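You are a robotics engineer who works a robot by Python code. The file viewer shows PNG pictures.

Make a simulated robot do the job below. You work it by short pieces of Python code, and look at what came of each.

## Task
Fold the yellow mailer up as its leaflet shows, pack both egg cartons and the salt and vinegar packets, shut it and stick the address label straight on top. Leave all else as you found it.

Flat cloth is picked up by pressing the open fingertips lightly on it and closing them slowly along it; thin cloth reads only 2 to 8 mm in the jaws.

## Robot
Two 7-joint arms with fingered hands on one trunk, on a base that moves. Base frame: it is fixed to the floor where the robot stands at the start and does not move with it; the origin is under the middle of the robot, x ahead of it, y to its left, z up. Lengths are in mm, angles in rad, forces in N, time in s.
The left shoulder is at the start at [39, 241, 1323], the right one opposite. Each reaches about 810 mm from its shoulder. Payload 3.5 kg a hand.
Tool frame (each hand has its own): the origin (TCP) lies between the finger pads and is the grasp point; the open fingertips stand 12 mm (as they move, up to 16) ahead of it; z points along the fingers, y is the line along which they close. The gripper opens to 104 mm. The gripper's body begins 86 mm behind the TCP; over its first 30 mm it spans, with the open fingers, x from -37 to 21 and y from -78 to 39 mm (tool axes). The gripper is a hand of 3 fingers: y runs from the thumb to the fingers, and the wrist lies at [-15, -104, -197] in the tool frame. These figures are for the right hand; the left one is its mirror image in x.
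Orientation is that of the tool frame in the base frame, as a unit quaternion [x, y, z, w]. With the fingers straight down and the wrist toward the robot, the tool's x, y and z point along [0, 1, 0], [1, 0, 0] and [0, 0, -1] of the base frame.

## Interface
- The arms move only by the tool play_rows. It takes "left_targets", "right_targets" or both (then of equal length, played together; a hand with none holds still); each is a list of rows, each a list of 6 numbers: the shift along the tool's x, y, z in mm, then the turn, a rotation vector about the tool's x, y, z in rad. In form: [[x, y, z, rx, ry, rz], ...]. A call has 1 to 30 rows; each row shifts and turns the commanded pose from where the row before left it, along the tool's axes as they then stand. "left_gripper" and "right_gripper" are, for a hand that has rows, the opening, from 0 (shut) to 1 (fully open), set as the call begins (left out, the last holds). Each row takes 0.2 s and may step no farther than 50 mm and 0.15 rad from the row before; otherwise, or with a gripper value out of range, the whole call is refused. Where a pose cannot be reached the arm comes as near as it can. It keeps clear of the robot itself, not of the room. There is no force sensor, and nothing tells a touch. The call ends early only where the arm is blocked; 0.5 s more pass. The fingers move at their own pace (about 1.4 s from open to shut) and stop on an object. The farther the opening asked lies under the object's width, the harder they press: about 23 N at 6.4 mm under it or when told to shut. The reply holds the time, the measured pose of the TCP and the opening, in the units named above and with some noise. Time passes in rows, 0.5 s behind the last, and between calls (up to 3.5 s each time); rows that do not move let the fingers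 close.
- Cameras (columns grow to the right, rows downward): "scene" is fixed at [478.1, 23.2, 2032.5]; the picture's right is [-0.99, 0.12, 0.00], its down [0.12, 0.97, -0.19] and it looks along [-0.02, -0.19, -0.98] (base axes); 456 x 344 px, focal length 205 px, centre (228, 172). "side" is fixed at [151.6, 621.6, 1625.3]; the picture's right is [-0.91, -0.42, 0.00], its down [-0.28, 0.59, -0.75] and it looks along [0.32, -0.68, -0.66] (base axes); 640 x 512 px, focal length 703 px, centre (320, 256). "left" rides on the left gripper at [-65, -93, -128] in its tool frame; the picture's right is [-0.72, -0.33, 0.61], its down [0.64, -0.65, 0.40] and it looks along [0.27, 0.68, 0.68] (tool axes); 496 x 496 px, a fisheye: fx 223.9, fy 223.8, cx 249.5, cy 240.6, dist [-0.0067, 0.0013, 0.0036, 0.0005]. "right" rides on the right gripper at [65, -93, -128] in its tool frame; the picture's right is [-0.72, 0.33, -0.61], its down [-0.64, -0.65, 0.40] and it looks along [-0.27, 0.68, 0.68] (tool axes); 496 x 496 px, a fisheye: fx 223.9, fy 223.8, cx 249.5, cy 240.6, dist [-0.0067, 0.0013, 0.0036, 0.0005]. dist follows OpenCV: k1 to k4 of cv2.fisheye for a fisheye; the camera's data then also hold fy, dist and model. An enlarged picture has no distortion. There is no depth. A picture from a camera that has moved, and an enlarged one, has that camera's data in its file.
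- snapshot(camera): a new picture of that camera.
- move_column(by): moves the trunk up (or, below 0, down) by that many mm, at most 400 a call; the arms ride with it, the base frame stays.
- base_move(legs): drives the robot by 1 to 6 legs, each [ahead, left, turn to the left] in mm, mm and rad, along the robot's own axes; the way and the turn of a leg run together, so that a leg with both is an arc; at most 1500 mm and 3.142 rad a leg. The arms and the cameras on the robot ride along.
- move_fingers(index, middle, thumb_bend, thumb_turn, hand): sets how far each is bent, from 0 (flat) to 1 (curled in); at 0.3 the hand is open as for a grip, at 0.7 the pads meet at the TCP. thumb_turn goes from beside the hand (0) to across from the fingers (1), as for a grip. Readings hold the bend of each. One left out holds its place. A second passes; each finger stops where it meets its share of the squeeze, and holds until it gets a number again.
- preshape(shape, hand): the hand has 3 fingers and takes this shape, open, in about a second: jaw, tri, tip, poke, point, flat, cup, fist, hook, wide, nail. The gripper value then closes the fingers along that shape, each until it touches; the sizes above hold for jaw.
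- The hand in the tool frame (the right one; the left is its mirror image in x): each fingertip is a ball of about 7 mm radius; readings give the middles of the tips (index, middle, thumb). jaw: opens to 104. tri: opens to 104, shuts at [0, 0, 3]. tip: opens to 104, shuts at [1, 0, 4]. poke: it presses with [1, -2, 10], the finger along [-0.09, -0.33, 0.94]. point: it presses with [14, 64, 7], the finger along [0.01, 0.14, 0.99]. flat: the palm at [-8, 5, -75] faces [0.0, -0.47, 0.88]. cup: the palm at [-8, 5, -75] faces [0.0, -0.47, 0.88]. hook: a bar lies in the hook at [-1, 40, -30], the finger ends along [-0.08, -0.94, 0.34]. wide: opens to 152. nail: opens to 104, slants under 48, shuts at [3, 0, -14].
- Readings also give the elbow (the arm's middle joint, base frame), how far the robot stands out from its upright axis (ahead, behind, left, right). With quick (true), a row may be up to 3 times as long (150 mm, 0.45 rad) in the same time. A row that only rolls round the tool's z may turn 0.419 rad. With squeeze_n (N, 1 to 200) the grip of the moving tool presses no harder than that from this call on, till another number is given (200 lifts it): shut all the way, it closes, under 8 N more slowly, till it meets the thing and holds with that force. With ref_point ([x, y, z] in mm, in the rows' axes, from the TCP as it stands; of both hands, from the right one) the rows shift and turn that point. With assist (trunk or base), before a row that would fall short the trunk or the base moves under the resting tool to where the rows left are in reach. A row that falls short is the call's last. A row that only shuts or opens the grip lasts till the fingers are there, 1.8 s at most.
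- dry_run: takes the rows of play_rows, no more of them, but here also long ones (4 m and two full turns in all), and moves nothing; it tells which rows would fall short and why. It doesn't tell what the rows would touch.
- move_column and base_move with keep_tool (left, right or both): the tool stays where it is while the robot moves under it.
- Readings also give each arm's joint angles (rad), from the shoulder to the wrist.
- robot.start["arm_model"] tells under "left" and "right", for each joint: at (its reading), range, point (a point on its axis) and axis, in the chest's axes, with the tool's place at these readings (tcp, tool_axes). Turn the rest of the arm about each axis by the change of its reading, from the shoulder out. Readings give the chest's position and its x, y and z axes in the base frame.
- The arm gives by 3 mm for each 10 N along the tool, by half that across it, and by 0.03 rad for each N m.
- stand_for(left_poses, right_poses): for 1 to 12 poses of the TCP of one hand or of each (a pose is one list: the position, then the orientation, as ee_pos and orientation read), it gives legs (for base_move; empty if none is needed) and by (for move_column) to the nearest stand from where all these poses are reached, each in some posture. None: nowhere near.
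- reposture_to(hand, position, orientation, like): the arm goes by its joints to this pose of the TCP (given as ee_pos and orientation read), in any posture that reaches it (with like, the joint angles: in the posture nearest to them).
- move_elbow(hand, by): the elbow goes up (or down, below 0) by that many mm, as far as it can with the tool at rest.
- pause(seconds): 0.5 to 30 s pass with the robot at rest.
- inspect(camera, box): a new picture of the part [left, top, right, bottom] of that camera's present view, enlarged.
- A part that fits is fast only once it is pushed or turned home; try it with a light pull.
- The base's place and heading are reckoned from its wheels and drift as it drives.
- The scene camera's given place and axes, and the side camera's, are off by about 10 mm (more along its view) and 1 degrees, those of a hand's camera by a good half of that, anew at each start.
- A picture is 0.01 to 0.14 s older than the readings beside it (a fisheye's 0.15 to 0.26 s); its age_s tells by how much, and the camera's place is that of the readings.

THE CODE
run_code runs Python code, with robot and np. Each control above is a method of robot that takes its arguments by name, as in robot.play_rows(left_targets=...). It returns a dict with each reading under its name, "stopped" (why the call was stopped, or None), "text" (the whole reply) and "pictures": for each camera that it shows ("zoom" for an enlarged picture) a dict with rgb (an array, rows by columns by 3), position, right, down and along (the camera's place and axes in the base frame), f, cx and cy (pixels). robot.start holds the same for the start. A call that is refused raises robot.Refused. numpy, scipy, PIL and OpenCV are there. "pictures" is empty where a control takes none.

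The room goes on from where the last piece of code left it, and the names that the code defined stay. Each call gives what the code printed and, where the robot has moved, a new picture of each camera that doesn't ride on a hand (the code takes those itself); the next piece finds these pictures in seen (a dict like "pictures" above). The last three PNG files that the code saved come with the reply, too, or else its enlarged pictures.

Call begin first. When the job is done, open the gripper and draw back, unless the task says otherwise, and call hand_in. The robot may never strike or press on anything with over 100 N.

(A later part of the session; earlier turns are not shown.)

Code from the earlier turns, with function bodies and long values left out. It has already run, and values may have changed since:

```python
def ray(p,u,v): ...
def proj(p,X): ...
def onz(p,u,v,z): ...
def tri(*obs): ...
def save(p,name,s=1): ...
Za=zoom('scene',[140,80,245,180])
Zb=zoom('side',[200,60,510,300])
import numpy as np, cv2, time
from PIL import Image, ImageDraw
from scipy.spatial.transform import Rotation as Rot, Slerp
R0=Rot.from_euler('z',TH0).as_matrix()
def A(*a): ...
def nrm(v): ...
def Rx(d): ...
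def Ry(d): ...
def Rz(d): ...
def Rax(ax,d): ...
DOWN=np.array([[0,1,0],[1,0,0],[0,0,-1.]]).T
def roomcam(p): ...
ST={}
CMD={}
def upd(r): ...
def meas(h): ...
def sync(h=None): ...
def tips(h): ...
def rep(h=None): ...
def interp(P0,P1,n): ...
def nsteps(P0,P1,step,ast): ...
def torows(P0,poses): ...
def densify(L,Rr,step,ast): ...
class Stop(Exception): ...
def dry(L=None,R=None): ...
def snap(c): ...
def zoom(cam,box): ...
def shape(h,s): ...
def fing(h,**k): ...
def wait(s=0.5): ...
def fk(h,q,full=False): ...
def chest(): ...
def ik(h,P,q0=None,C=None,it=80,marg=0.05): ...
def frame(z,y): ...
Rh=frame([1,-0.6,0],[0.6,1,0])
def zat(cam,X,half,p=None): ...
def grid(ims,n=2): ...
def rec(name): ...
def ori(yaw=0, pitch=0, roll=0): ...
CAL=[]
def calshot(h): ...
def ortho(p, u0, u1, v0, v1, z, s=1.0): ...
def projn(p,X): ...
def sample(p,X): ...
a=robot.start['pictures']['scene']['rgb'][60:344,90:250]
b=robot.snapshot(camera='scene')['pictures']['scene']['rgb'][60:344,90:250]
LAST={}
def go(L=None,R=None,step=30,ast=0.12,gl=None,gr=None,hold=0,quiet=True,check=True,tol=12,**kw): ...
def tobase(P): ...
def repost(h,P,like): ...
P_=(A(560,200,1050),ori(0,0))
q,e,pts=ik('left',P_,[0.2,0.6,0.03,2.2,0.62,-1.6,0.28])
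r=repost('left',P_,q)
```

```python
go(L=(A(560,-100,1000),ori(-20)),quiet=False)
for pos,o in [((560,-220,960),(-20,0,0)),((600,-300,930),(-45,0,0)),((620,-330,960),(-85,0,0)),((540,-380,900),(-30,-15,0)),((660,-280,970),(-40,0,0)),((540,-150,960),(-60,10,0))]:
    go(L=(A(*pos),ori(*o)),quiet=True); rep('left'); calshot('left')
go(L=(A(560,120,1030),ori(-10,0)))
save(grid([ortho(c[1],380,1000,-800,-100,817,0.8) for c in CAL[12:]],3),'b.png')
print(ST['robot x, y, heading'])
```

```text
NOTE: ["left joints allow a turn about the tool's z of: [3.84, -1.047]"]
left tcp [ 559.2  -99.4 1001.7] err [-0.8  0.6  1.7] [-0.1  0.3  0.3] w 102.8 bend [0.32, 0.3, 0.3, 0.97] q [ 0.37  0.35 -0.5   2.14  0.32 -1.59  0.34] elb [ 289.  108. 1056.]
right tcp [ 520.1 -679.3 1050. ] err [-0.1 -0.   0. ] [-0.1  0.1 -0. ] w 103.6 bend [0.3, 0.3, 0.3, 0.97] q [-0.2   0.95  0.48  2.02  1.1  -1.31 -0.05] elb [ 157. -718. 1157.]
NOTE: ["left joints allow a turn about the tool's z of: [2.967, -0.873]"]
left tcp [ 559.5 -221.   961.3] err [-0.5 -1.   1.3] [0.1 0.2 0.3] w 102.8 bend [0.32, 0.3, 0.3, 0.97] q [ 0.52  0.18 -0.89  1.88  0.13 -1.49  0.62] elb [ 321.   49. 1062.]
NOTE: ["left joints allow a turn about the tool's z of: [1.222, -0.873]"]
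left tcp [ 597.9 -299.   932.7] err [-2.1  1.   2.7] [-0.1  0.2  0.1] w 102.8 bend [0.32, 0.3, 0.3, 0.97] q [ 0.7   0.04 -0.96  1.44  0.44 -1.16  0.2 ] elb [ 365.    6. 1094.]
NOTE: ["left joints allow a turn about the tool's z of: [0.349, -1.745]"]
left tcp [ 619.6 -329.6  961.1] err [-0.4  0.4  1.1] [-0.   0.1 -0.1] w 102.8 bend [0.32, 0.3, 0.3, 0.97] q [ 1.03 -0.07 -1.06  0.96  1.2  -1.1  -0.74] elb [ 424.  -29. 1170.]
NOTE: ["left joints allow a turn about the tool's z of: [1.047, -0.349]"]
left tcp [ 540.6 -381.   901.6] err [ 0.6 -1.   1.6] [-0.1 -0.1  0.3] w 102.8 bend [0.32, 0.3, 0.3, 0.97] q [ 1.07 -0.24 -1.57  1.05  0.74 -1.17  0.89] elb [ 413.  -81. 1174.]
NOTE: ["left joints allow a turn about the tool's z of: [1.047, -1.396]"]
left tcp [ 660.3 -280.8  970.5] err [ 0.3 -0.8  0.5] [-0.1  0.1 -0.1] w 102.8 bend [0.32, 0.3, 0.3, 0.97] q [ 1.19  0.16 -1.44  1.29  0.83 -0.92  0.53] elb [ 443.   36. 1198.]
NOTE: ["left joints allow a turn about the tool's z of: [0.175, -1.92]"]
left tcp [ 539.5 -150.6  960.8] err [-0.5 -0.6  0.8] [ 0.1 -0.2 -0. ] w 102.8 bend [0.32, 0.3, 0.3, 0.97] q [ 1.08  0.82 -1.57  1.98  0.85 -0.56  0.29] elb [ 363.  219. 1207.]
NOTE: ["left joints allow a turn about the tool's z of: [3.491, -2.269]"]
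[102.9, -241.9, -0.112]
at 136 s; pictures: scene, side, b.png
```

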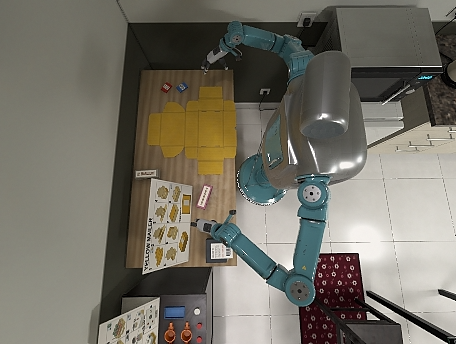

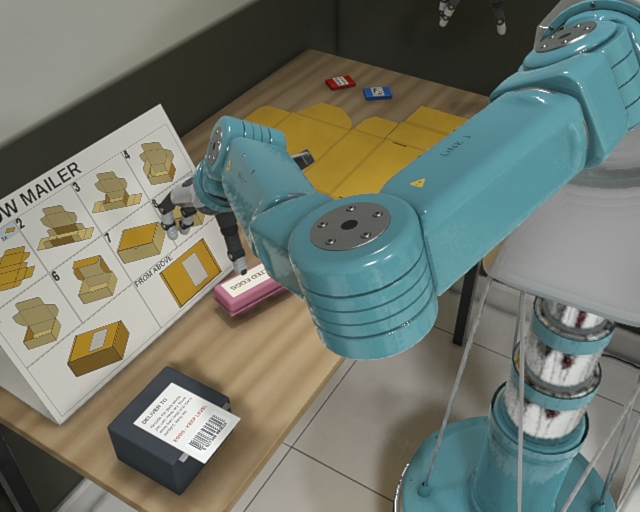

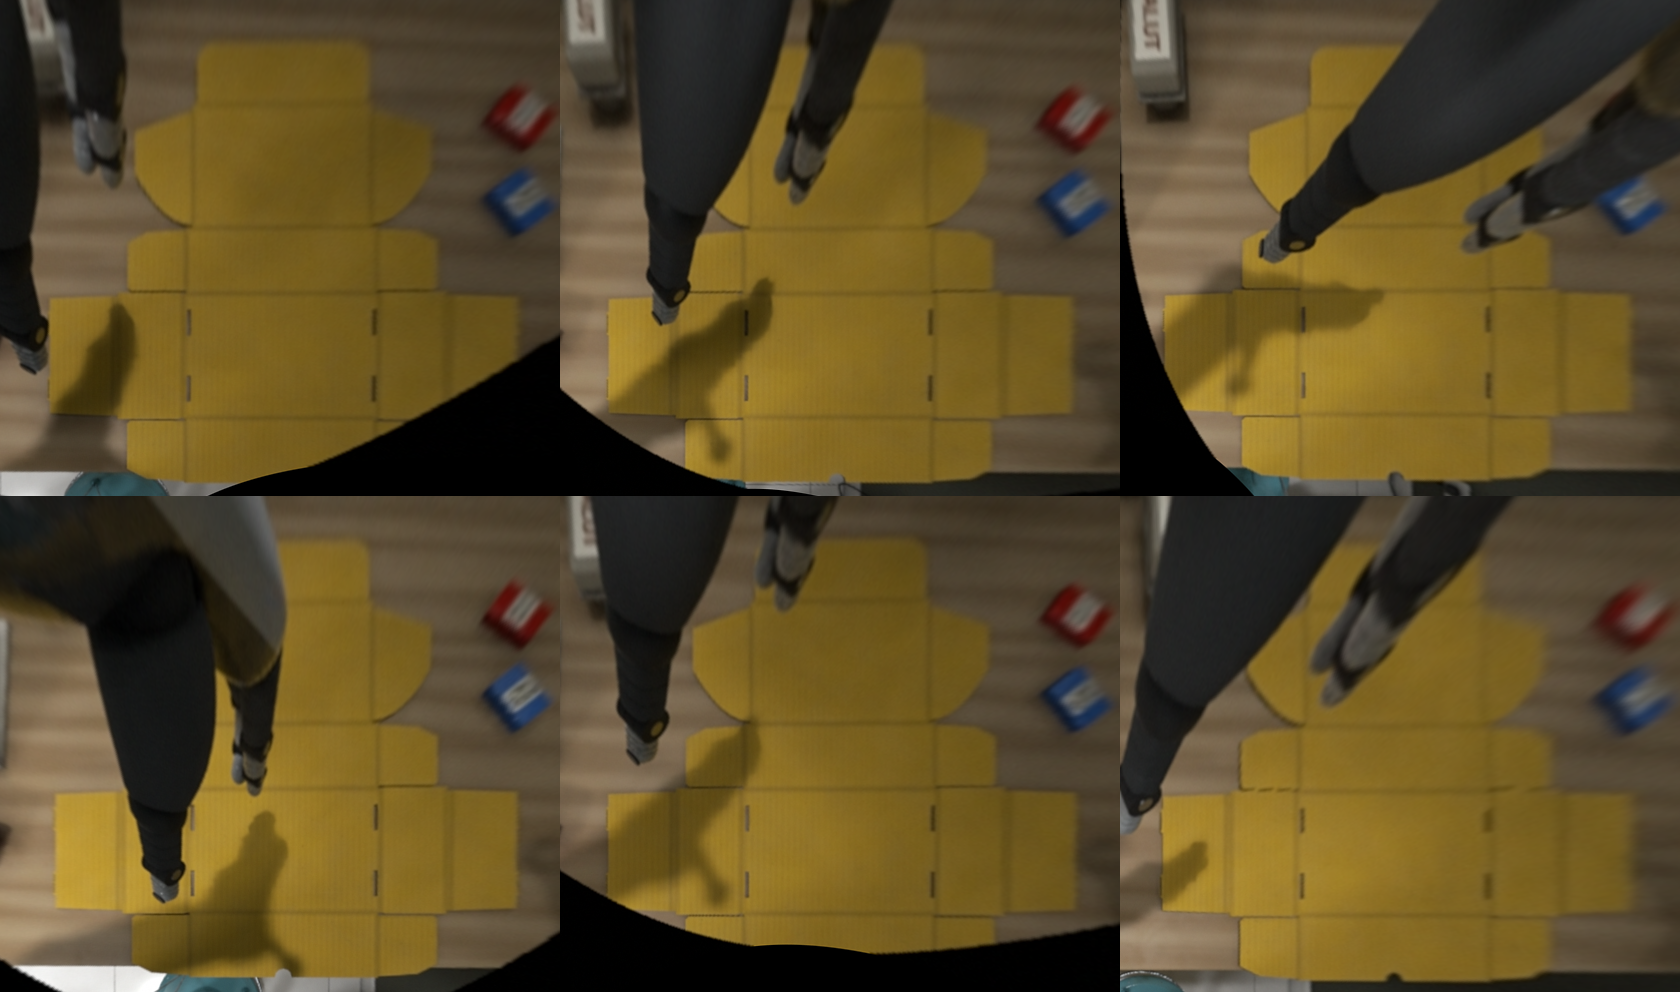

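```python
from scipy.optimize import least_squares
import inspect as _insp
_g=go
ZaR,ZbR=roomcam(Za),roomcam(Zb)
U0,U1,V0,V1=380,1000,-800,-100; s=2.0
def og(p): 
    im=ortho(p,U0,U1,V0,V1,817,s).astype(np.float32); return cv2.GaussianBlur(im,(0,0),2.0)
ref=og(ZbR)
save(ortho(ZbR,U0,U1,V0,V1,817,s),'a.png')
feat=[(632,-552),(516,-552),(630,-321),(514,-319),(644,-145),(498,-144),(648,-729),(503,-726),(736,-551),(735,-320),(855,-254),(856,-621),(889,-547),(886,-327),(950,-540),(950,-335),(720,-625),(720,-245),(652,-630),(652,-240),(492,-630),(492,-240),(800,-620),(800,-255)]
views=[(h,p,m) for h,p,m in CAL[:6]+CAL[8:]]+[('scene',ZaR,None),('side',ZbR,None)]
obs=[]
for vi,(h,p,m) in enumerate(views):
    im=og(p); cnt=0
    for fi,(u,v) in enumerate(feat):
        r=int((U1-u)*s);c=int((V1-v)*s);hw=36;sw=36
        if r-hw-sw<0 or c-hw-sw<0 or r+hw+sw>im.shape[0] or c+hw+sw>im.shape[1]: continue
        def nz(a): return np.log(a+8)
        T=nz(ref[r-hw:r+hw,c-hw:c+hw]); W=im[r-hw-sw:r+hw+sw,c-hw-sw:c+hw+sw]
        res=cv2.matchTemplate(nz(W),T,cv2.TM_CCOEFF_NORMED); _,mx,_,(x,y)=cv2.minMaxLoc(res)
        if mx<0.8 or x in(0,2*sw) or y in (0,2*sw): continue
        if W[y:y+2*hw,x:x+2*hw,0].min()<30: continue
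        X=A(u-(y-sw)/s,v-(x-sw)/s,817); obs.append((vi,fi,projn(p,X),np.linalg.norm(X-p['position'])/p['f']));cnt+=1
    print(h,cnt,end='; ')
def corr(p,x):
    B=np.array([p['right'],p['down'],p['along']]).T; B2=B@Rot.from_rotvec(x[3:]/1000).as_matrix()
    q=dict(p); q['position']=p['position']+B@x[:3]; q['right'],q['down'],q['along']=B2.T; return q
names=['left','right','scene','side']
def res(x):
    C={n:x[6*i:6*i+6] for i,n in enumerate(names)}; z=x[24]; F=x[25:].reshape(-1,2)
    cs=[corr(p,C[h]) for h,p,m in views]
    r=[(projn(cs[vi],np.r_[F[fi],z])-uv)*k for vi,fi,uv,k in obs]
    return np.r_[np.ravel(r),x[:12]/np.tile([4,4,4,7,7,7],2),x[12:24]/np.tile([7,7,12,12,12,12],2),(F-np.array(feat)).ravel()/100]
x0=np.r_[np.zeros(24),817,np.ravel(feat)]
sol=least_squares(res,x0,loss='soft_l1',f_scale=1.0)
x=sol.x; print(); print(x[:24].reshape(4,6),x[24]); r=res(x)[:2*len(obs)].reshape(-1,2); print('rms',np.sqrt((r**2).mean()),np.median(abs(r)))
print((x[25:].reshape(-1,2)-feat).round(1).T)
COR={n:x[6*i:6*i+6].copy() for i,n in enumerate(names)}
```

```text
right 2; right 2; right 5; right 1; right 7; right 1; left 18; left 19; left 19; left 10; left 13; left 14; left 12; left 11; left 14; left 6; scene 21; side 23; 
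[[  0.26   0.14  11.71  -9.82   1.82  -0.51]
 [  1.26  -0.81   1.08   1.08 -12.42  -7.79]
 [  0.03   2.92  15.1   13.24   9.62  -1.31]
 [  6.83  -0.82  -9.25  -6.7    1.77  -0.98]] 802.0368699632088
rms 1.97033736678081 0.44945961330783935
[[ -5.4  -7.2  -5.1  -6.4  -3.2  -5.5  -5.3  -8.3  -4.   -3.2  -1.3  -2.8  -2.8  -1.1  -1.7  -2.   -4.4  -2.7  -5.2  -3.7  -7.7  -6.1  -2.8  -2.4]
 [-13.9 -15.  -11.6 -12.   -8.7  -9.6 -15.7 -15.9 -13.4 -10.8  -9.1 -13.  -11.8 -10.  -11.5  -9.5 -13.3 -11.  -14.3 -10.7 -15.  -11.2 -12.8  -9.9]]
at 136 s; pictures: a.png
```

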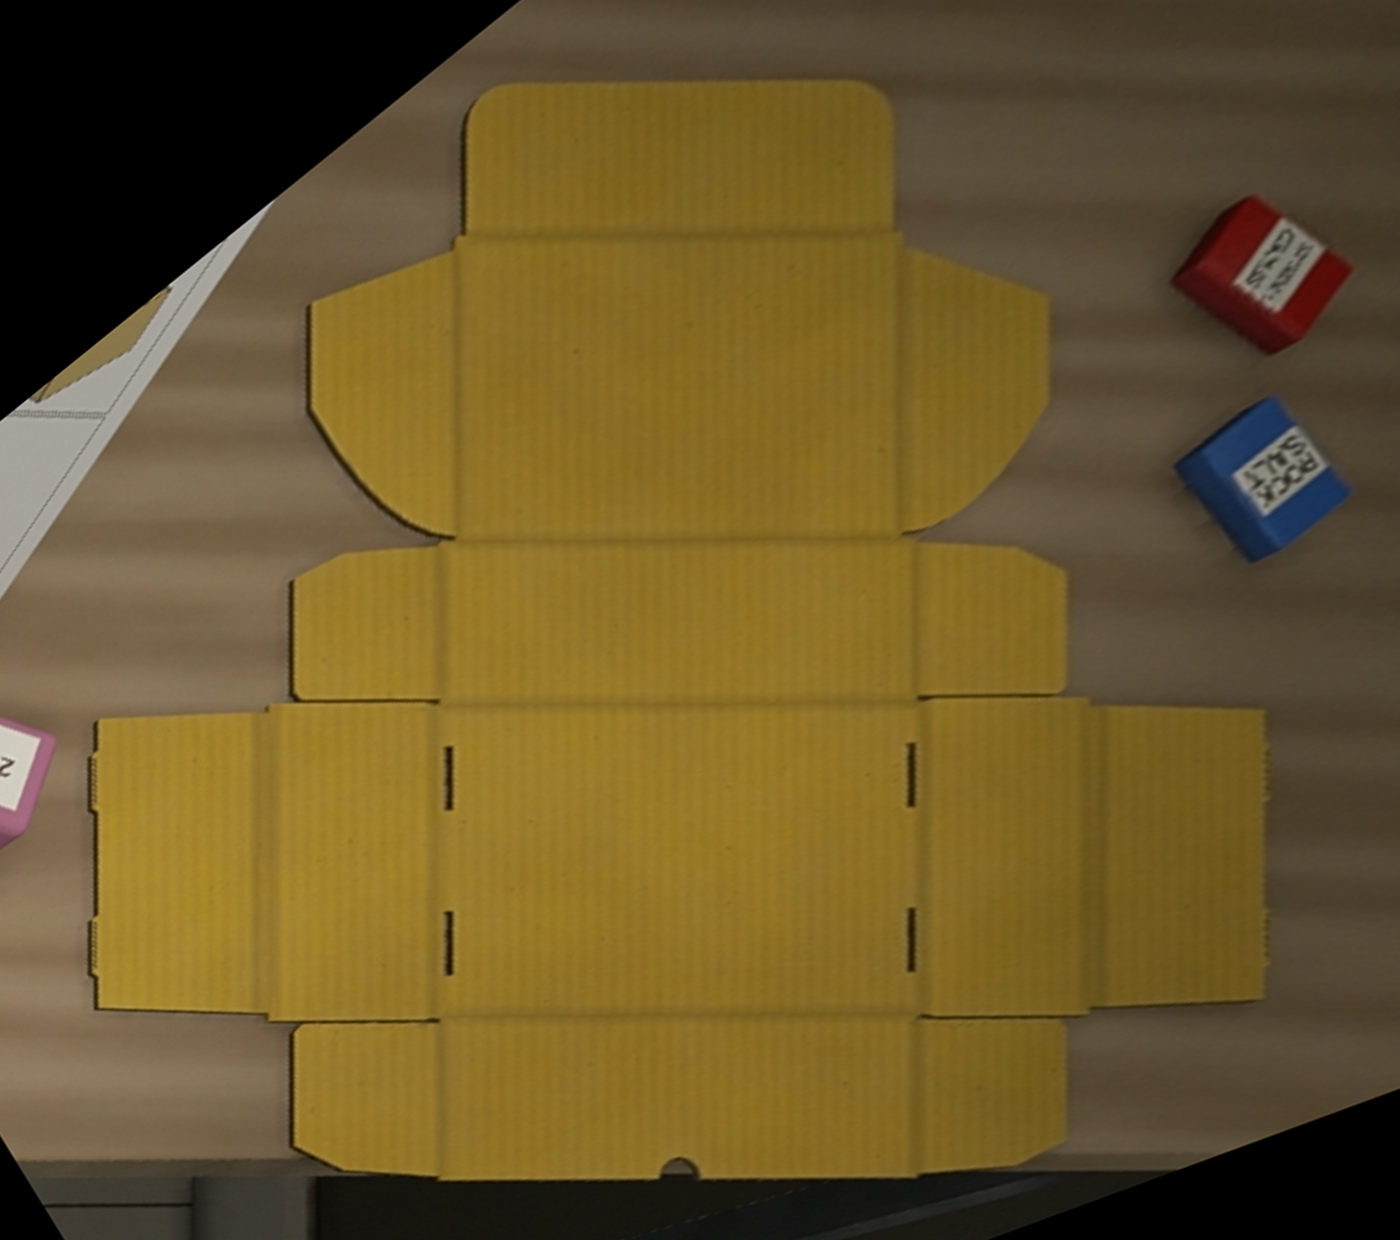

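```python
zb=x[24]; featc=x[25:].reshape(-1,2).copy()
for itn in range(2):
    def og(p): 
        im=ortho(p,U0,U1,V0,V1,zb,s).astype(np.float32); return cv2.GaussianBlur(im,(0,0),2.0)
    ref=og(corr(ZaR,COR['scene'])); obs=[]; feat=[(round(u*2)/2,round(v*2)/2) for u,v in featc]
    for vi,(h,p,m) in enumerate(views):
        pc=corr(p,COR[h]); im=og(pc); cnt=0
        for fi,(u,v) in enumerate(feat):
            r=int((U1-u)*s);c=int((V1-v)*s);hw=36;sw=30 if itn==0 else 10
            if r-hw-sw<0 or c-hw-sw<0 or r+hw+sw>im.shape[0] or c+hw+sw>im.shape[1]: continue
            T=nz(ref[r-hw:r+hw,c-hw:c+hw]); W=im[r-hw-sw:r+hw+sw,c-hw-sw:c+hw+sw]
            rs=cv2.matchTemplate(nz(W),T,cv2.TM_CCOEFF_NORMED); _,mx,_,(xx,yy)=cv2.minMaxLoc(rs)
            if mx<0.8 or xx in(0,2*sw) or yy in (0,2*sw): continue
            if W[yy:yy+2*hw,xx:xx+2*hw,0].min()<30: continue
            X=A(u-(yy-sw)/s,v-(xx-sw)/s,zb); obs.append((vi,fi,projn(pc,X),np.linalg.norm(X-p['position'])/p['f']));cnt+=1
        print(h,cnt,end='; ')
    sol=least_squares(res,x,loss='soft_l1',f_scale=1.0)
    x=sol.x; print(); print(x[:24].reshape(4,6),x[24]); r=res(x)[:2*len(obs)].reshape(-1,2); print('rms',np.sqrt((r**2).mean()),np.median(abs(r)))
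    COR={n:x[6*i:6*i+6].copy() for i,n in enumerate(names)}; zb=x[24]; featc=x[25:].reshape(-1,2).copy()
J=sol.jac; print('sd',np.sqrt(np.diag(np.linalg.inv(J.T@J)))[:25].round(1))
def gridlines(im,u0,u1,v0,v1,s,d=50):
    I=Image.fromarray(im); D=ImageDraw.Draw(I)
    for u in range(int(np.ceil(u0/d)*d),int(u1),d):
        D.line([(0,(u1-u)*s),(12,(u1-u)*s)],fill=(0,255,255)); D.text((14,(u1-u)*s-5),str(u),fill=(0,255,255))
        for v in range(int(np.ceil(v0/d)*d),int(v1),d):
            X,Y=(v1-v)*s,(u1-u)*s; D.line([(X-3,Y),(X+3,Y)],fill=(0,255,255)); D.line([(X,Y-3),(X,Y+3)],fill=(0,255,255))
    for v in range(int(np.ceil(v0/d)*d),int(v1),d): D.text(((v1-v)*s-10,2),str(v),fill=(0,255,255))
    return np.array(I)
save(gridlines(ortho(corr(ZaR,COR['scene']),U0,U1,V0,V1,zb,2),U0,U1,V0,V1,2),'a.png')
```

```text
right 15; right 12; right 12; right 12; right 16; right 15; left 18; left 21; left 16; left 16; left 16; left 14; left 16; left 13; left 17; left 11; scene 24; side 21; 
[[ -1.11  -0.01  10.65 -10.67   1.23   0.19]
 [ -0.21   0.07  -1.15   9.26  -2.89  -7.67]
 [ -1.43   3.35  13.44  13.14  10.23  -1.  ]
 [  5.24  -1.46 -11.23  -6.9    2.23  -0.93]] 802.7806091219319
rms 0.9032454305954275 0.4971516528710936
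right 15; right 12; right 12; right 13; right 15; right 15; left 17; left 21; left 16; left 12; left 15; left 14; left 16; left 12; left 19; left 10; scene 24; side 21; 
[[ -0.54   0.25  10.82  -9.9    0.41   0.46]
 [ -0.67  -0.06  -1.18   8.98  -2.03  -7.64]
 [ -1.02   2.56  13.05  12.4   10.02  -0.68]
 [  5.03  -1.43 -11.33  -6.99   2.42  -0.51]] 802.6604769540978
rms 0.8077785256179453 0.47159420283798226
sd [0.7 0.6 0.7 0.9 0.8 0.8 0.8 0.7 0.7 1.3 1.3 0.8 4.2 4.5 3.2 3.6 3.3 1.3 2.8 2.7 3.  1.9 1.9 1.4 1. ]
at 136 s; pictures: a.png
```

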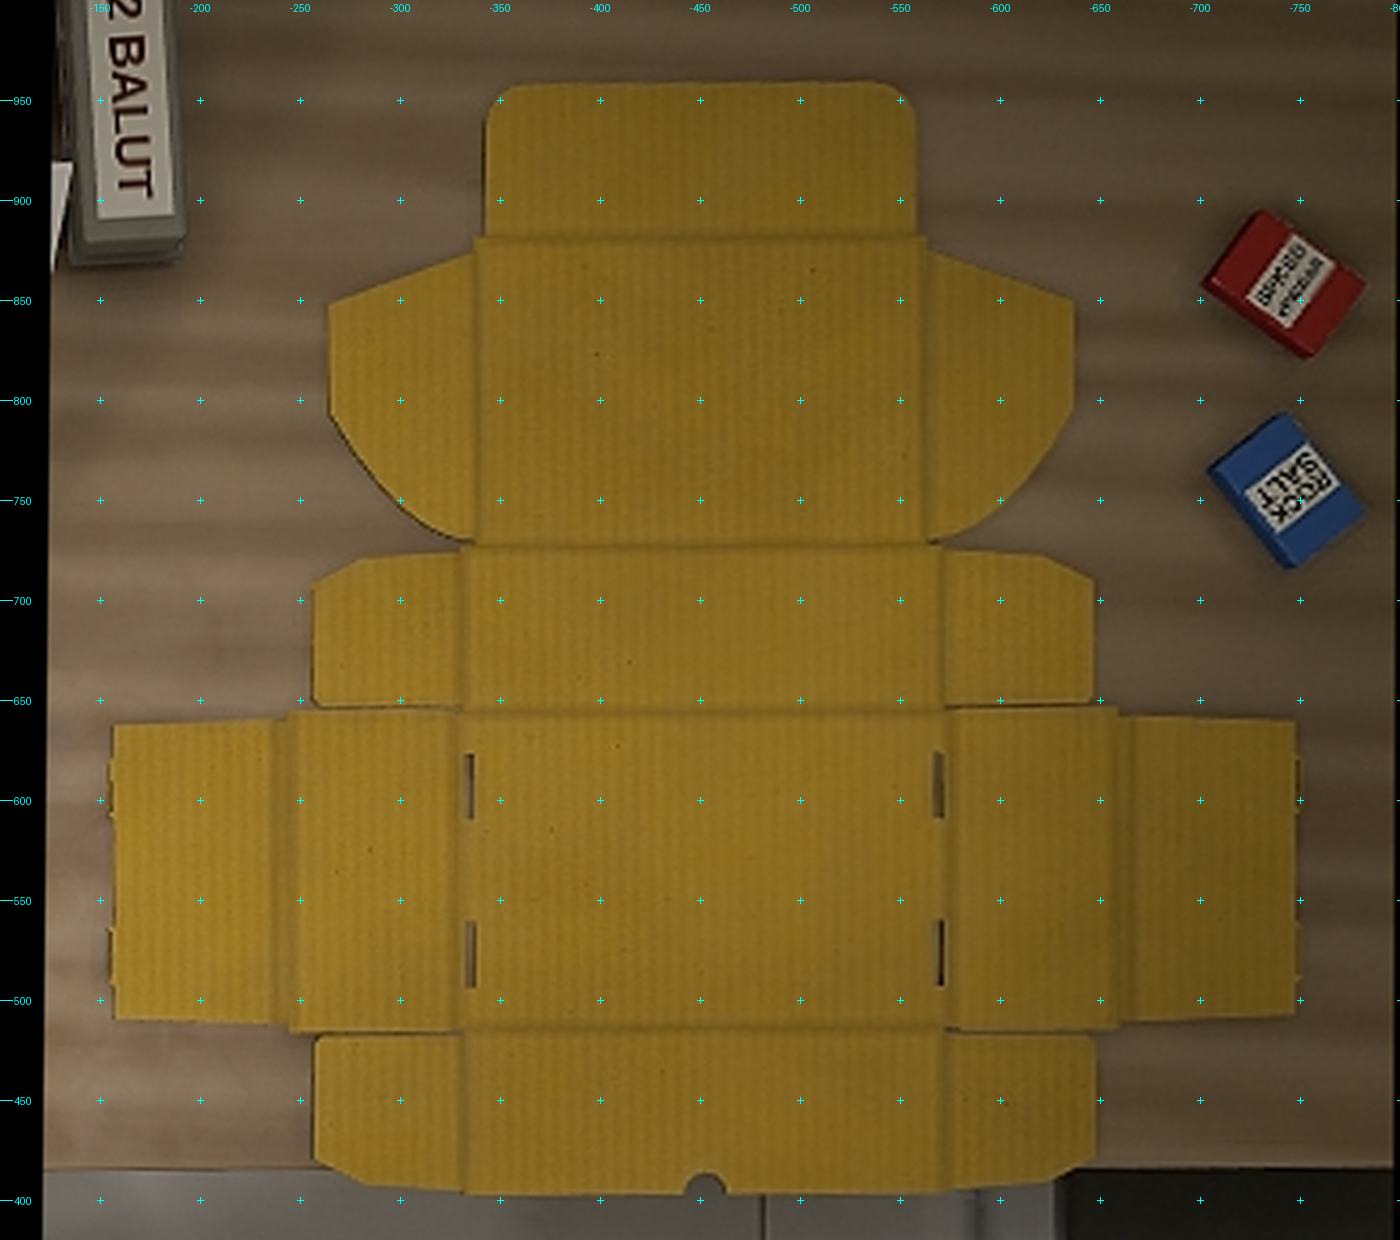

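```python
CAMB={}
for h,p,m in (CAL[0],CAL[-1]): CAMB[h]=m[1].T@np.array([p['right'],p['down'],p['along']]).T
CAMB['scene']=np.array([ZaR['right'],ZaR['down'],ZaR['along']]).T; CAMB['side']=np.array([ZbR['right'],ZbR['down'],ZbR['along']]).T
def fixcam(c,p):
    p=roomcam(p); B=meas(c)[1]@CAMB[c] if c in('left','right') else CAMB[c]; x=COR[c]
    D=Rot.from_rotvec(B@x[3:]/1000).as_matrix(); p['position']=p['position']+B@x[:3]
    for k in('right','down','along'): p[k]=D@p[k]
    p['name']=c; return p
def snap(c): return fixcam(c,robot.snapshot(camera=c)['pictures'][c])
def zoom(c,box): return fixcam(c,robot.inspect(camera=c,box=[int(round(x)) for x in box])['pictures']['zoom'])
SC=snap('scene');SD=snap('side')
def zat(cam,X,half):
    p={'scene':SC,'side':SD}.get(cam) or snap(cam); c=projn(p,X); d=np.linalg.norm(np.array(X)-p['position']); h=half*p['f']/d
    H,W=p['rgb'].shape[:2]; w=h*W/H
    return zoom(cam,[max(0,c[0]-w),max(0,c[1]-h),min(W,c[0]+w),min(H,c[1]+h)])
go_old=go
src=_insp.getsource if False else None
def go(L=None,R=None,step=30,ast=0.12,gl=None,gr=None,hold=0,quiet=True,check=True,tol=12,**kw):
    out=densify(L,R,step,ast)
    for h in out: out[h]+=[out[h][-1]]*hold
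    n=len(next(iter(out.values())))
    for i in range(0,n,30):
        a={h+'_targets':torows(CMD[h],out[h][i:i+30]) for h in out}
        if check:
            t=robot.dry_run(**a)['text']
            if 'every row is in reach' not in t: print('DRY:',t.split('\n')[0:2]); raise Stop('dry')
        a.update(kw)
        if i==0:
            if gl is not None: a['left_gripper']=gl
            if gr is not None: a['right_gripper']=gr
        r=upd(robot.play_rows(**a)); LAST['r']=r
        for h in out: CMD[h]=out[h][i:i+30][-1]
        extra=[l for l in r['text'].split('\n') if l.split(':')[0] not in robot.start and l.strip() and 'joints allow a turn' not in l]
        if extra: print('NOTE:',extra)
        bad=[h for h in out if np.linalg.norm(meas(h)[0]-CMD[h][0])>tol or Rot.from_matrix(meas(h)[1].T@CMD[h][1]).magnitude()>0.1]
        if r['stopped'] or bad or any('short' in l for l in extra):
            print('STOPPED:',r['stopped'],bad); rep()
            for h in out: sync(h)
            raise Stop(r['stopped'])
    if not quiet: rep()
    return r
ZT=800.0
upd(robot.move_elbow(hand='left',by=-100)); go(L=(A(560,200,1030),ori(0)))
z1=zat('scene',A(630,-40,830),110); z2=zat('side',A(630,-40,830),90); z3=zat('scene',A(930,-150,830),110); z4=zat('right',A(930,-150,830),120)
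save(grid([cv2.resize(z['rgb'],None,fx=k,fy=k,interpolation=cv2.INTER_CUBIC) for z,k in((z1,1.5),(z2,1),(z3,1.5),(z4,1))]),'a.png')
save(gridlines(ortho(snap('scene'),-200,1100,-1000,450,ZT,0.9),-200,1100,-1000,450,0.9,100),'b.png')
```

```text
at 139 s; pictures: scene, side, a.png, b.png
```

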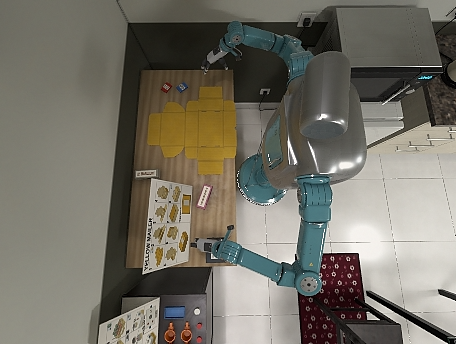

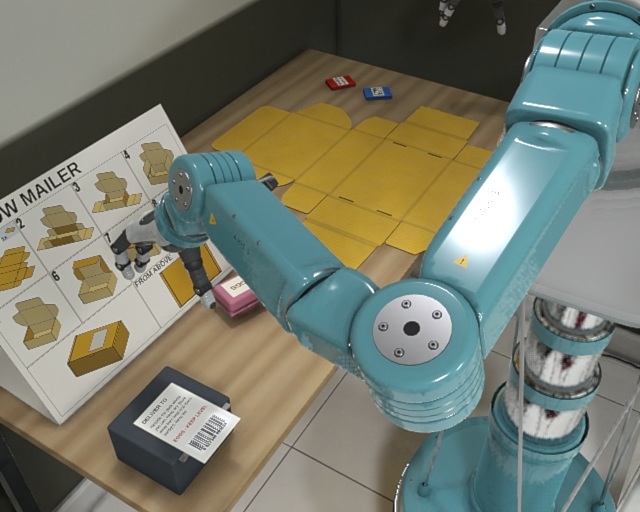

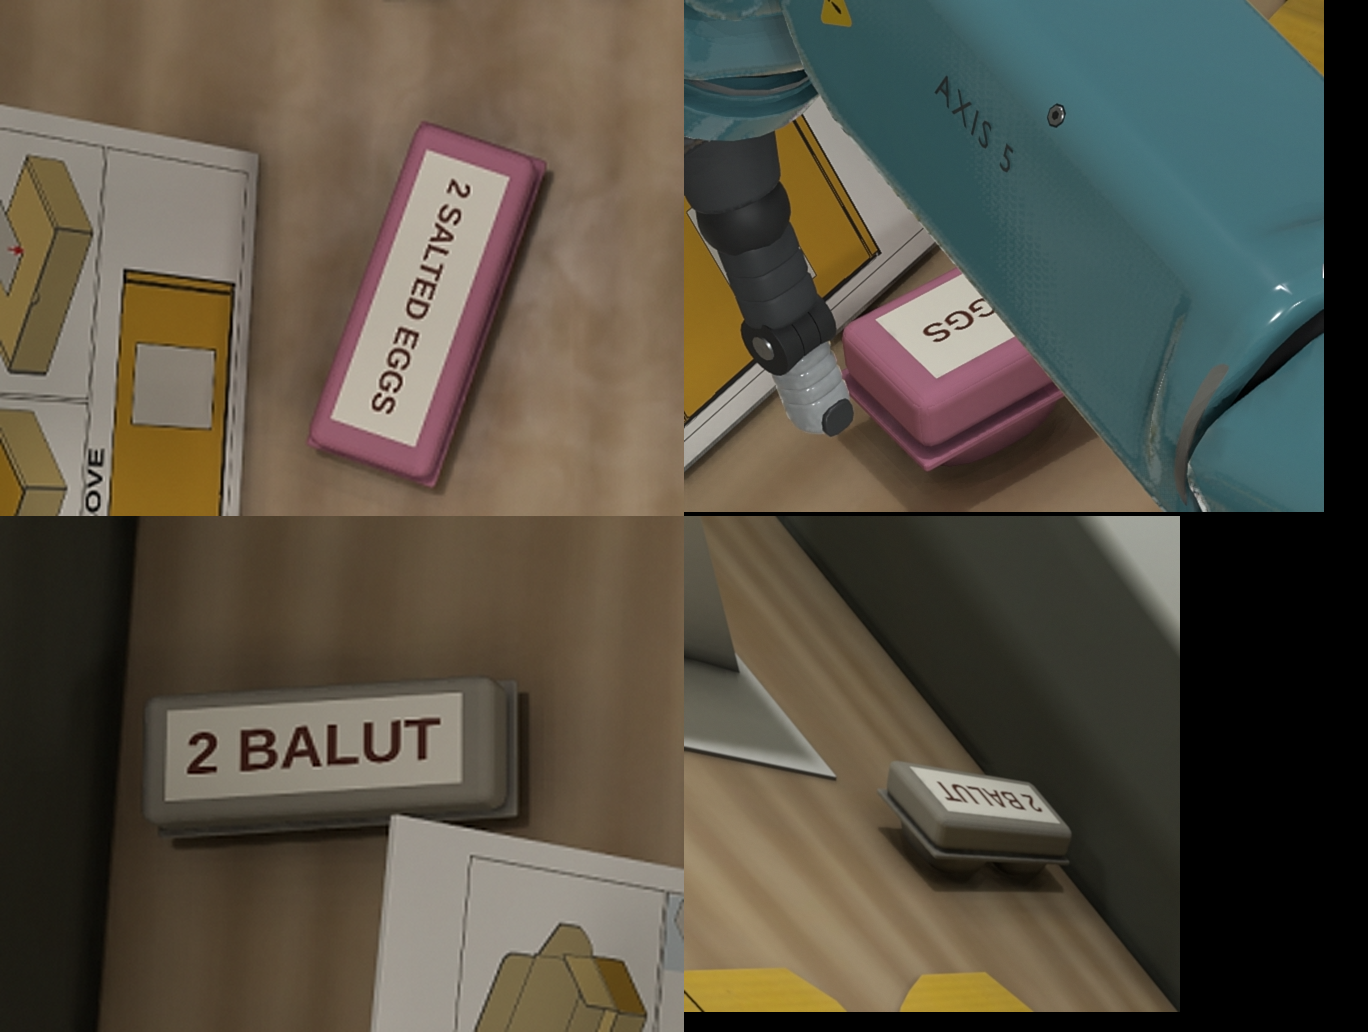

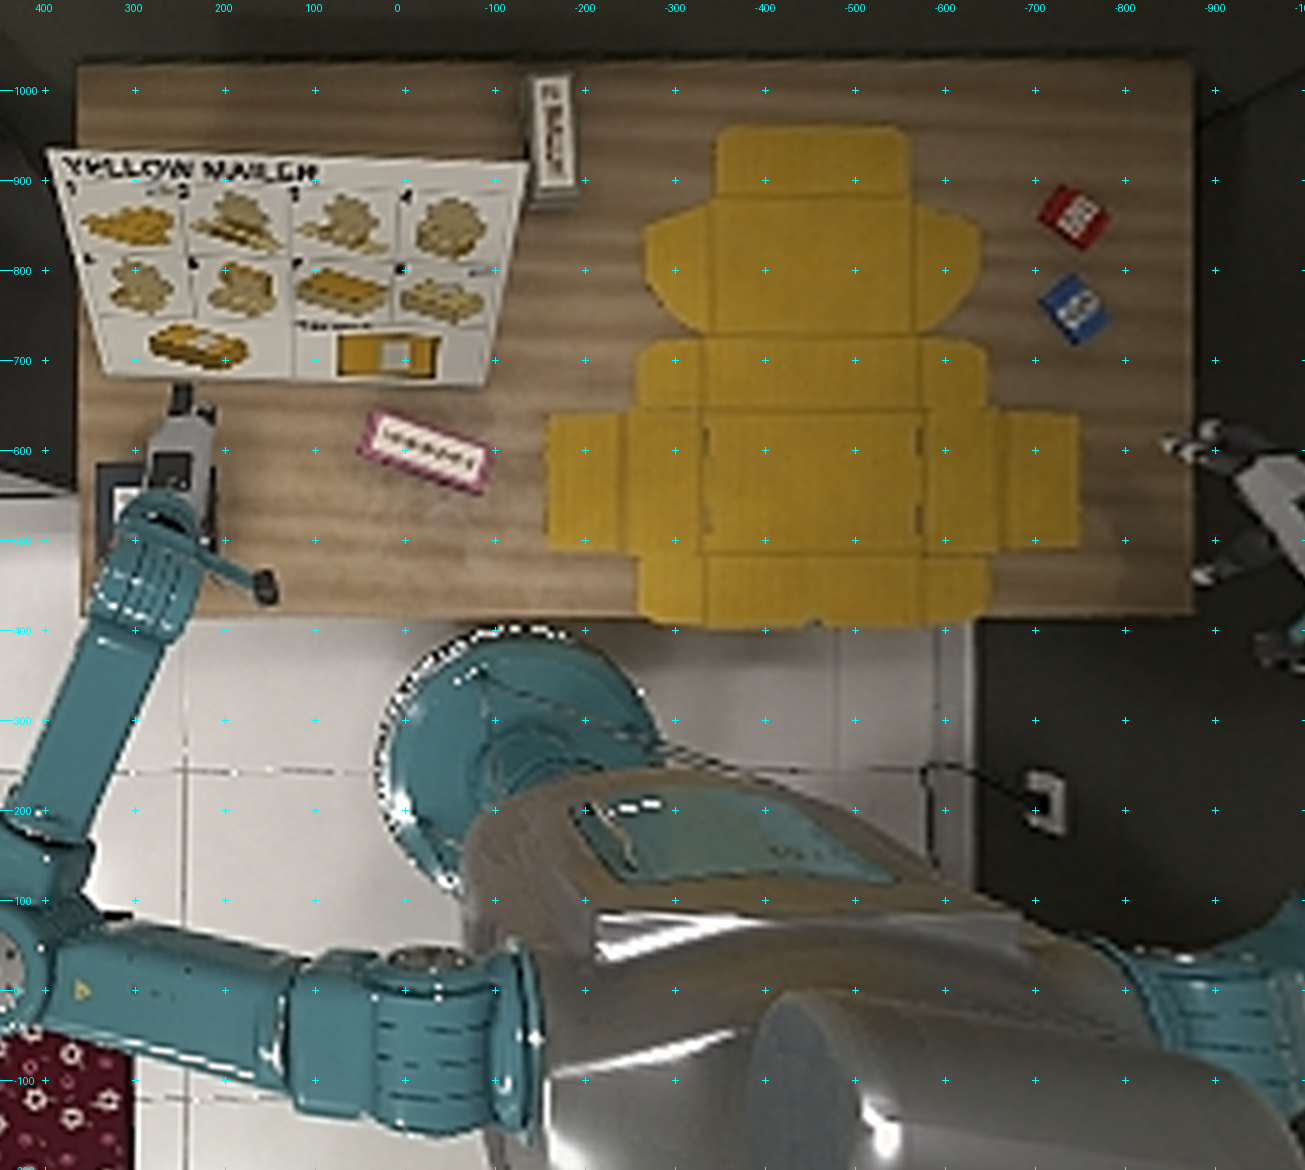

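```python
def T2(a,b): X,e=tri(a,b); print(X.round(1),e); return X
print('pink label'); 
a=T2((z1,417/1.5,446/1.5),(z2,254,377)); b=T2((z1,331/1.5,419/1.5),(z2,193,317))
print('rim'); c=T2((z1,436/1.5,488/1.5),(z2,241,469))
zt=a[2]; lab=np.array([onz(z1,x_/1.5,y_/1.5,zt) for x_,y_ in[(417,446),(331,419),(427,150),(509,177)]]); print(lab,lab.mean(0))
d=(lab[2]+lab[3]-lab[0]-lab[1])/2; print('dir',np.degrees(np.arctan2(d[1],d[0])))
print([onz(z1,x_/1.5,y_/1.5,c[2]).round(0) for x_,y_ in[(436,488),(308,441),(547,162)]])
PINK=(lab.mean(0),np.degrees(np.arctan2(d[1],d[0])))
print('balut')
a=T2((z3,462/1.5,(692-516)/1.5),(z4,950-684,812-516)); b=T2((z3,462/1.5,(783-516)/1.5),(z4,908-684,766-516)); c=T2((z3,167/1.5,(711-516)/1.5),(z4,1047-684,815-516))
lab=np.array([onz(z3,x_/1.5,(y_-516)/1.5,zt) for x_,y_ in[(462,692),(462,783),(165,801),(167,711)]]); print(lab,lab.mean(0))
d=(lab[2]+lab[3]-lab[0]-lab[1])/2; print('dir',np.degrees(np.arctan2(d[1],d[0])))
BAL=(lab.mean(0),np.degrees(np.arctan2(d[1],d[0])))
S0=fixcam('scene',robot.start['pictures']['scene']); D0=fixcam('side',robot.start['pictures']['side'])
print('leaflet top right'); T2((z3,391/1.5,(815-516)/1.5),(D0,161,104))
print('fridge'); 
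zf=dict(S0); zf.update(f=205.1*456/230,cx=(228-226)*456/230,cy=172*456/230)
print(onz(zf,222/2,632/2,0),[onz(zf,355/2,478/2,z).round(0) for z in (800,850,900)],[onz(zf,470/2,268/2,z).round(0) for z in (1100,1150,1200)])
```

```text
pink label
[596.7  38.8 853.8] [0.3, 0.3]
[630.9  27.5 854.5] [0.2, 0.2]
rim
[591.7  55.2 827.8] [0.7, 0.7]
[[596.43  38.62 853.81]
 [631.12  27.57 853.81]
 [593.94 -81.02 853.81]
 [560.28 -69.6  853.81]] [595.44 -21.11 853.81]
dir -108.68327354332729
[array([591.,  55., 828.]), array([644.,  35., 828.]), array([546., -79., 828.])]
balut
[ 876.8 -176.6  851.6] [0.6, 0.6]
[ 873.8 -139.7  851.7] [0.2, 0.2]
[ 985.7 -165.8  854.4] [4.8, 4.8]
[[ 875.47 -175.75  853.81]
 [ 873.29 -139.39  853.81]
 [ 988.18 -133.21  853.81]
 [ 990.24 -169.05  853.81]] [ 931.8  -154.35  853.81]
dir 3.210688290888871
leaflet top right
[ 821.   -90.5 1066.3] [1.5, 1.5]
fridge
[-103.17 -461.62    0.  ] [array([-107., -504.,  800.]), array([ -83., -480.,  850.]), array([ -60., -456.,  900.])] [array([-142., -653., 1100.]), array([-109., -613., 1150.]), array([ -75., -573., 1200.])]
at 139 s; pictures: none, as the robot has not moved
```

```python
Rr0=robot.start['pictures']['right']
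pr=corr(roomcam(Rr0),COR['right'])
print(tri((zf,222/2,632/2),(pr,63,381)))
print(chest())
r=upd(robot.move_column(by=-80)); sync(); print(r['stopped'],chest(),ST['stands out'],ST['trunk travel left (down, up)']); rep()
c=BAL[0]; 
for h,Rr in [('left',frame([0.7,0,-0.7],[0,1,0])),('left',frame([0.8,0,-0.6],[0,1,0])),('right',frame([0.6,0,-0.8],[0,1,0])),('right',frame([0.5,0.3,-0.8],[0,1,0]))]:
    pos,q=tobase((A(915,-155,843),Rr))
    r=robot.stand_for(**{h+'_poses':[pos+q]}); print(h,r['text'])
```

```text
(array([ -91.37, -462.15,    4.12]), [10.5, 10.5])
(array([ 151.48, -225.51, 1322.4 ]), array([[ 1.  , -0.  ,  0.05],
       [ 0.  ,  1.  ,  0.  ],
       [-0.05, -0.  ,  1.  ]]))
None (array([ 166.71, -224.96, 1244.4 ]), array([[ 1. , -0. ,  0.1],
       [ 0. ,  1. ,  0. ],
       [-0.1,  0. ,  1. ]])) [504.0, 240.0, 596.0, 566.0] [-338.0, 416.0]
left tcp [558.9 199.4 951.9] err [0. 0. 0.] [0. 0. 0.] w 102.8 bend [0.32, 0.3, 0.3, 0.97] q [-0.14  1.2   0.16  2.07  0.94 -1.07  0.47] elb [ 188.  300. 1136.]
right tcp [ 520.3 -680.5  971.6] err [0. 0. 0.] [0. 0. 0.] w 103.6 bend [0.3, 0.3, 0.3, 0.97] q [-0.24  0.94  0.56  2.06  1.12 -1.31 -0.05] elb [ 157. -717. 1078.]
left legs: [[150.0, -150.0, 0.0]]
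by: -100.0
left legs: [[150.0, -150.0, 0.0]]
by: -100.0
right legs: [[150.0, 150.0, 0.0]]
by: -100.0
right legs: [[150.0, 0.0, 0.0], [0.0, 0.0, 0.262]]
by: -100.0
at 140 s; pictures: scene, side
```

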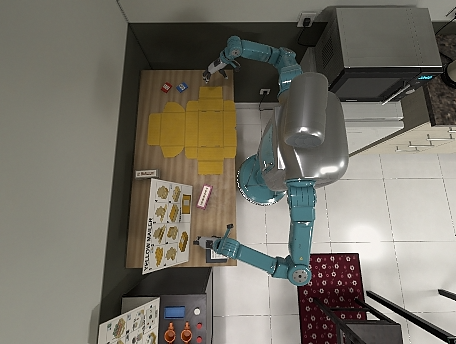

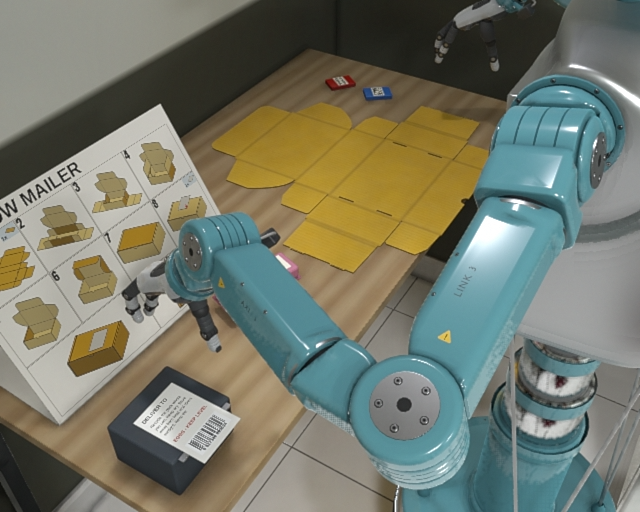

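```python
print('leaflet base corner',onz(z4,836-684,777-516,801),onz(z4,738-684,657-516,801))
def chestat(u,v,hd,drop):
    Rb=Rz(hd); return (A(u,v,1322-drop)+Rb@A(18+0.19*drop,0,0), Rb@Ry(np.degrees(0.052+0.0006*drop)))
for h in('left','right'):
  for (u,v,hd,drop) in [(200,-300,0,140),(200,-380,0,140),(220,-380,0,160),(200,-300,-15,140),(200,-250,20,140),(220,-150,20,160),(220,0,0,160)]:
    out=[]
    for a in (35,45,55,65):
        Rr=frame([np.cos(np.radians(a)),0,-np.sin(np.radians(a))],[0,1,0]); Rr=Rz(3)@Rr
        C=chestat(u,v,hd,drop); P_=(A(922,-155,843),Rr); w=P_[0]+Rr@A(15 if h=='left' else -15,-104,-197); sh=C[0]+C[1]@A(20,240 if h=='left' else -240,0)
        out.append(int(np.linalg.norm(w-sh)))
    print(h,u,v,hd,drop,out)
```

```text
leaflet base corner [864.31 -90.11 801.  ] [867.29   9.8  801.  ]
left 200 -300 0 140 [584, 591, 604, 623]
left 200 -380 0 140 [561, 568, 582, 602]
left 220 -380 0 160 [532, 539, 553, 574]
left 200 -300 -15 140 [526, 530, 542, 561]
left 200 -250 20 140 [679, 687, 701, 721]
left 220 -150 20 160 [699, 707, 720, 740]
left 220 0 0 160 [724, 729, 739, 754]
right 200 -300 0 140 [616, 629, 648, 672]
right 200 -380 0 140 [655, 667, 686, 709]
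right 220 -380 0 160 [630, 643, 661, 685]
right 200 -300 -15 140 [673, 688, 708, 733]
right 200 -250 20 140 [515, 527, 545, 569]
right 220 -150 20 160 [459, 471, 491, 516]
right 220 0 0 160 [523, 537, 558, 585]
at 140 s; pictures: none, as the robot has not moved
```

```python
go(L=(A(560,100,990),ori(-10)))
c=PINK[0]; Rp=ori(PINK[1]+90)
go(L=[(A(c[0],c[1],960),Rp),(A(c[0],c[1],885),Rp)],gl=0.8,quiet=False)
def mark(p,Xs,col=(255,0,0),im=None,r=3,k=1):
    I=Image.fromarray(p['rgb'] if im is None else im)
    if k!=1 and im is None: I=I.resize((int(I.width*k),int(I.height*k)),Image.BICUBIC)
    D=ImageDraw.Draw(I)
    for X in Xs:
        x_,y_=projn(p,X)*k; D.ellipse([x_-r,y_-r,x_+r,y_+r],outline=col)
    return np.array(I)
def carton_pts(c,deg):
    d=Rz(deg); return [A(c[0],c[1],853.8)+d@A(a,b,0) for a in(-57.3,57.3) for b in(-18,18)]
p=zat('left',A(c[0],c[1],860),110)
save(mark(p,carton_pts(*PINK)+list(tips('left')),k=2),'a.png')
```

```text
left tcp [595.  -21.5 882.1] err [-0.4 -0.4 -2.9] [ 0.2 -0.1 -0. ] w 82.8 bend [0.38, 0.4, 0.41, 0.99] q [ 0.46  0.73 -0.61  2.04  0.54 -1.24  0.46] elb [ 291.  202. 1031.]
right tcp [ 519.7 -679.1  969. ] err [-0.7  1.4 -2.6] [-0.   0.2 -0. ] w 103.6 bend [0.3, 0.3, 0.3, 0.97] q [-0.24  0.94  0.55  2.06  1.12 -1.31 -0.05] elb [ 157. -717. 1078.]
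at 144 s; pictures: scene, side, a.png
```

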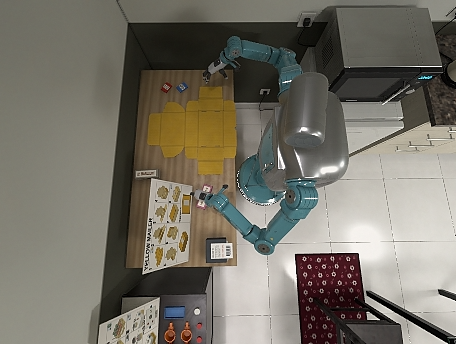

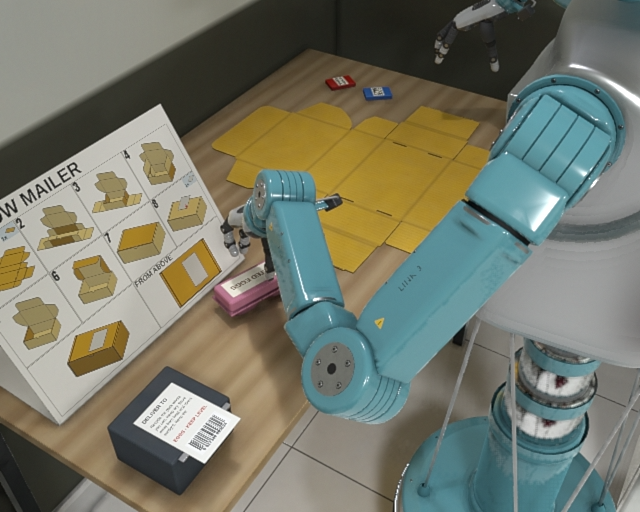

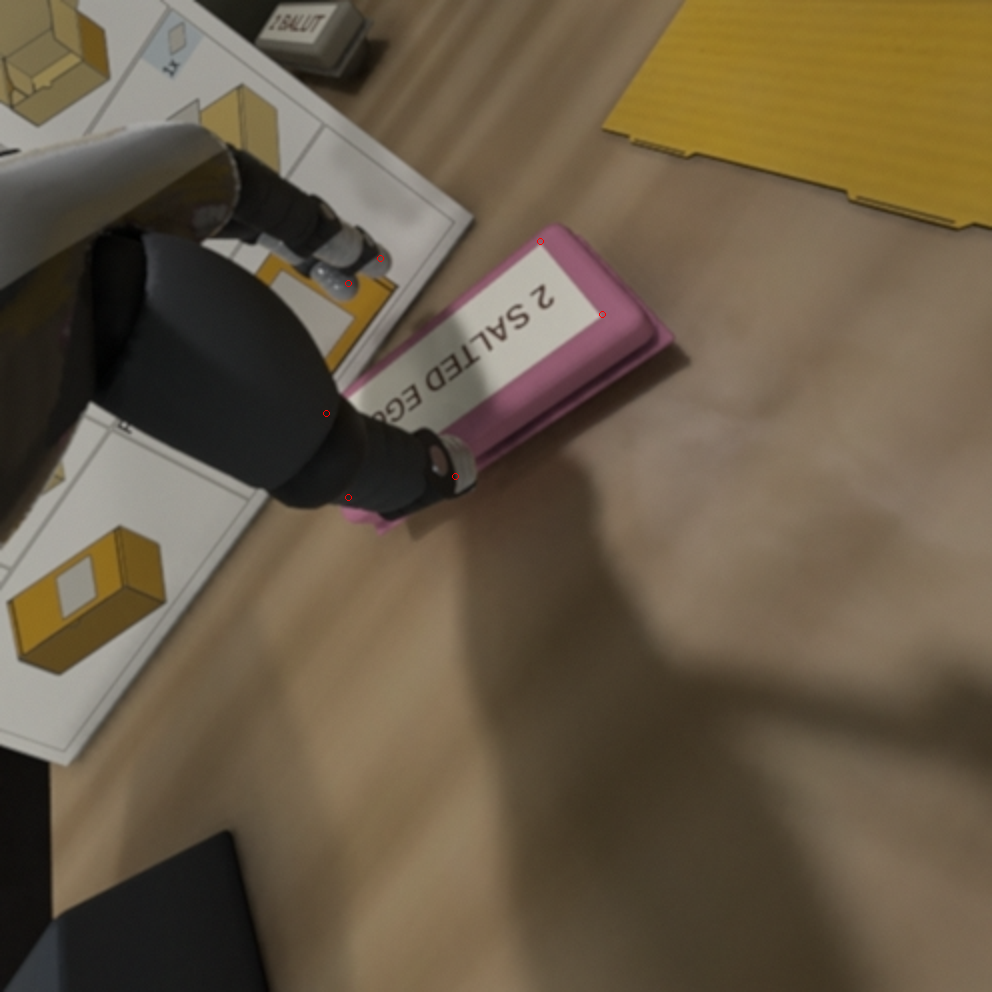

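```python
go(L=(A(c[0],c[1],844),Rp),step=12,quiet=False)
go(L=(None,None),gl=0.0,squeeze_n=12); rep('left'); print(ST['left_fingertips'])
go(L=(None,None),hold=3); rep('left')
go(L=(A(c[0],c[1],860),Rp),step=6); rep('left')
p=zat('left',A(c[0],c[1],860),110); p2=zat('side',A(c[0],c[1],850),100)
save(grid([p,p2]),'a.png',1.3)
```

```text
left tcp [595.3 -23.2 842.4] err [-0.1 -2.1 -1.6] [ 0.2 -0.   0.1] w 83.1 bend [0.38, 0.38, 0.38, 0.99] q [ 0.4   0.7  -0.64  1.95  0.48 -1.13  0.45] elb [ 277.  196. 1017.]
right tcp [ 519.7 -679.1  968.9] err [-0.7  1.4 -2.7] [-0.   0.2 -0. ] w 103.6 bend [0.3, 0.3, 0.3, 0.97] q [-0.24  0.94  0.55  2.06  1.12 -1.31 -0.05] elb [ 157. -717. 1078.]
left tcp [595.3 -23.2 842.3] err [-0.1 -2.1 -1.7] [ 0.2 -0.   0.1] w 46.7 bend [0.53, 0.52, 0.51, 1.0] q [ 0.4   0.7  -0.64  1.95  0.48 -1.13  0.45] elb [ 277.  196. 1017.]
[[-6.0, 28.9, 4.5], [11.3, 29.5, 3.3], [0.1, -33.0, 2.5]]
left tcp [595.3 -23.1 842. ] err [-0.2 -2.  -2. ] [ 0.2 -0.   0.1] w 45.5 bend [0.54, 0.54, 0.53, 1.0] q [ 0.4   0.7  -0.64  1.95  0.48 -1.13  0.45] elb [ 278.  196. 1020.]
left tcp [593.9 -21.2 857.7] err [-1.6 -0.1 -2.3] [ 0.2 -0.   0.1] w 44.6 bend [0.53, 0.53, 0.53, 1.0] q [ 0.42  0.71 -0.63  1.99  0.5  -1.18  0.45] elb [ 282.  200. 1024.]
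at 150 s; pictures: scene, side, a.png
```

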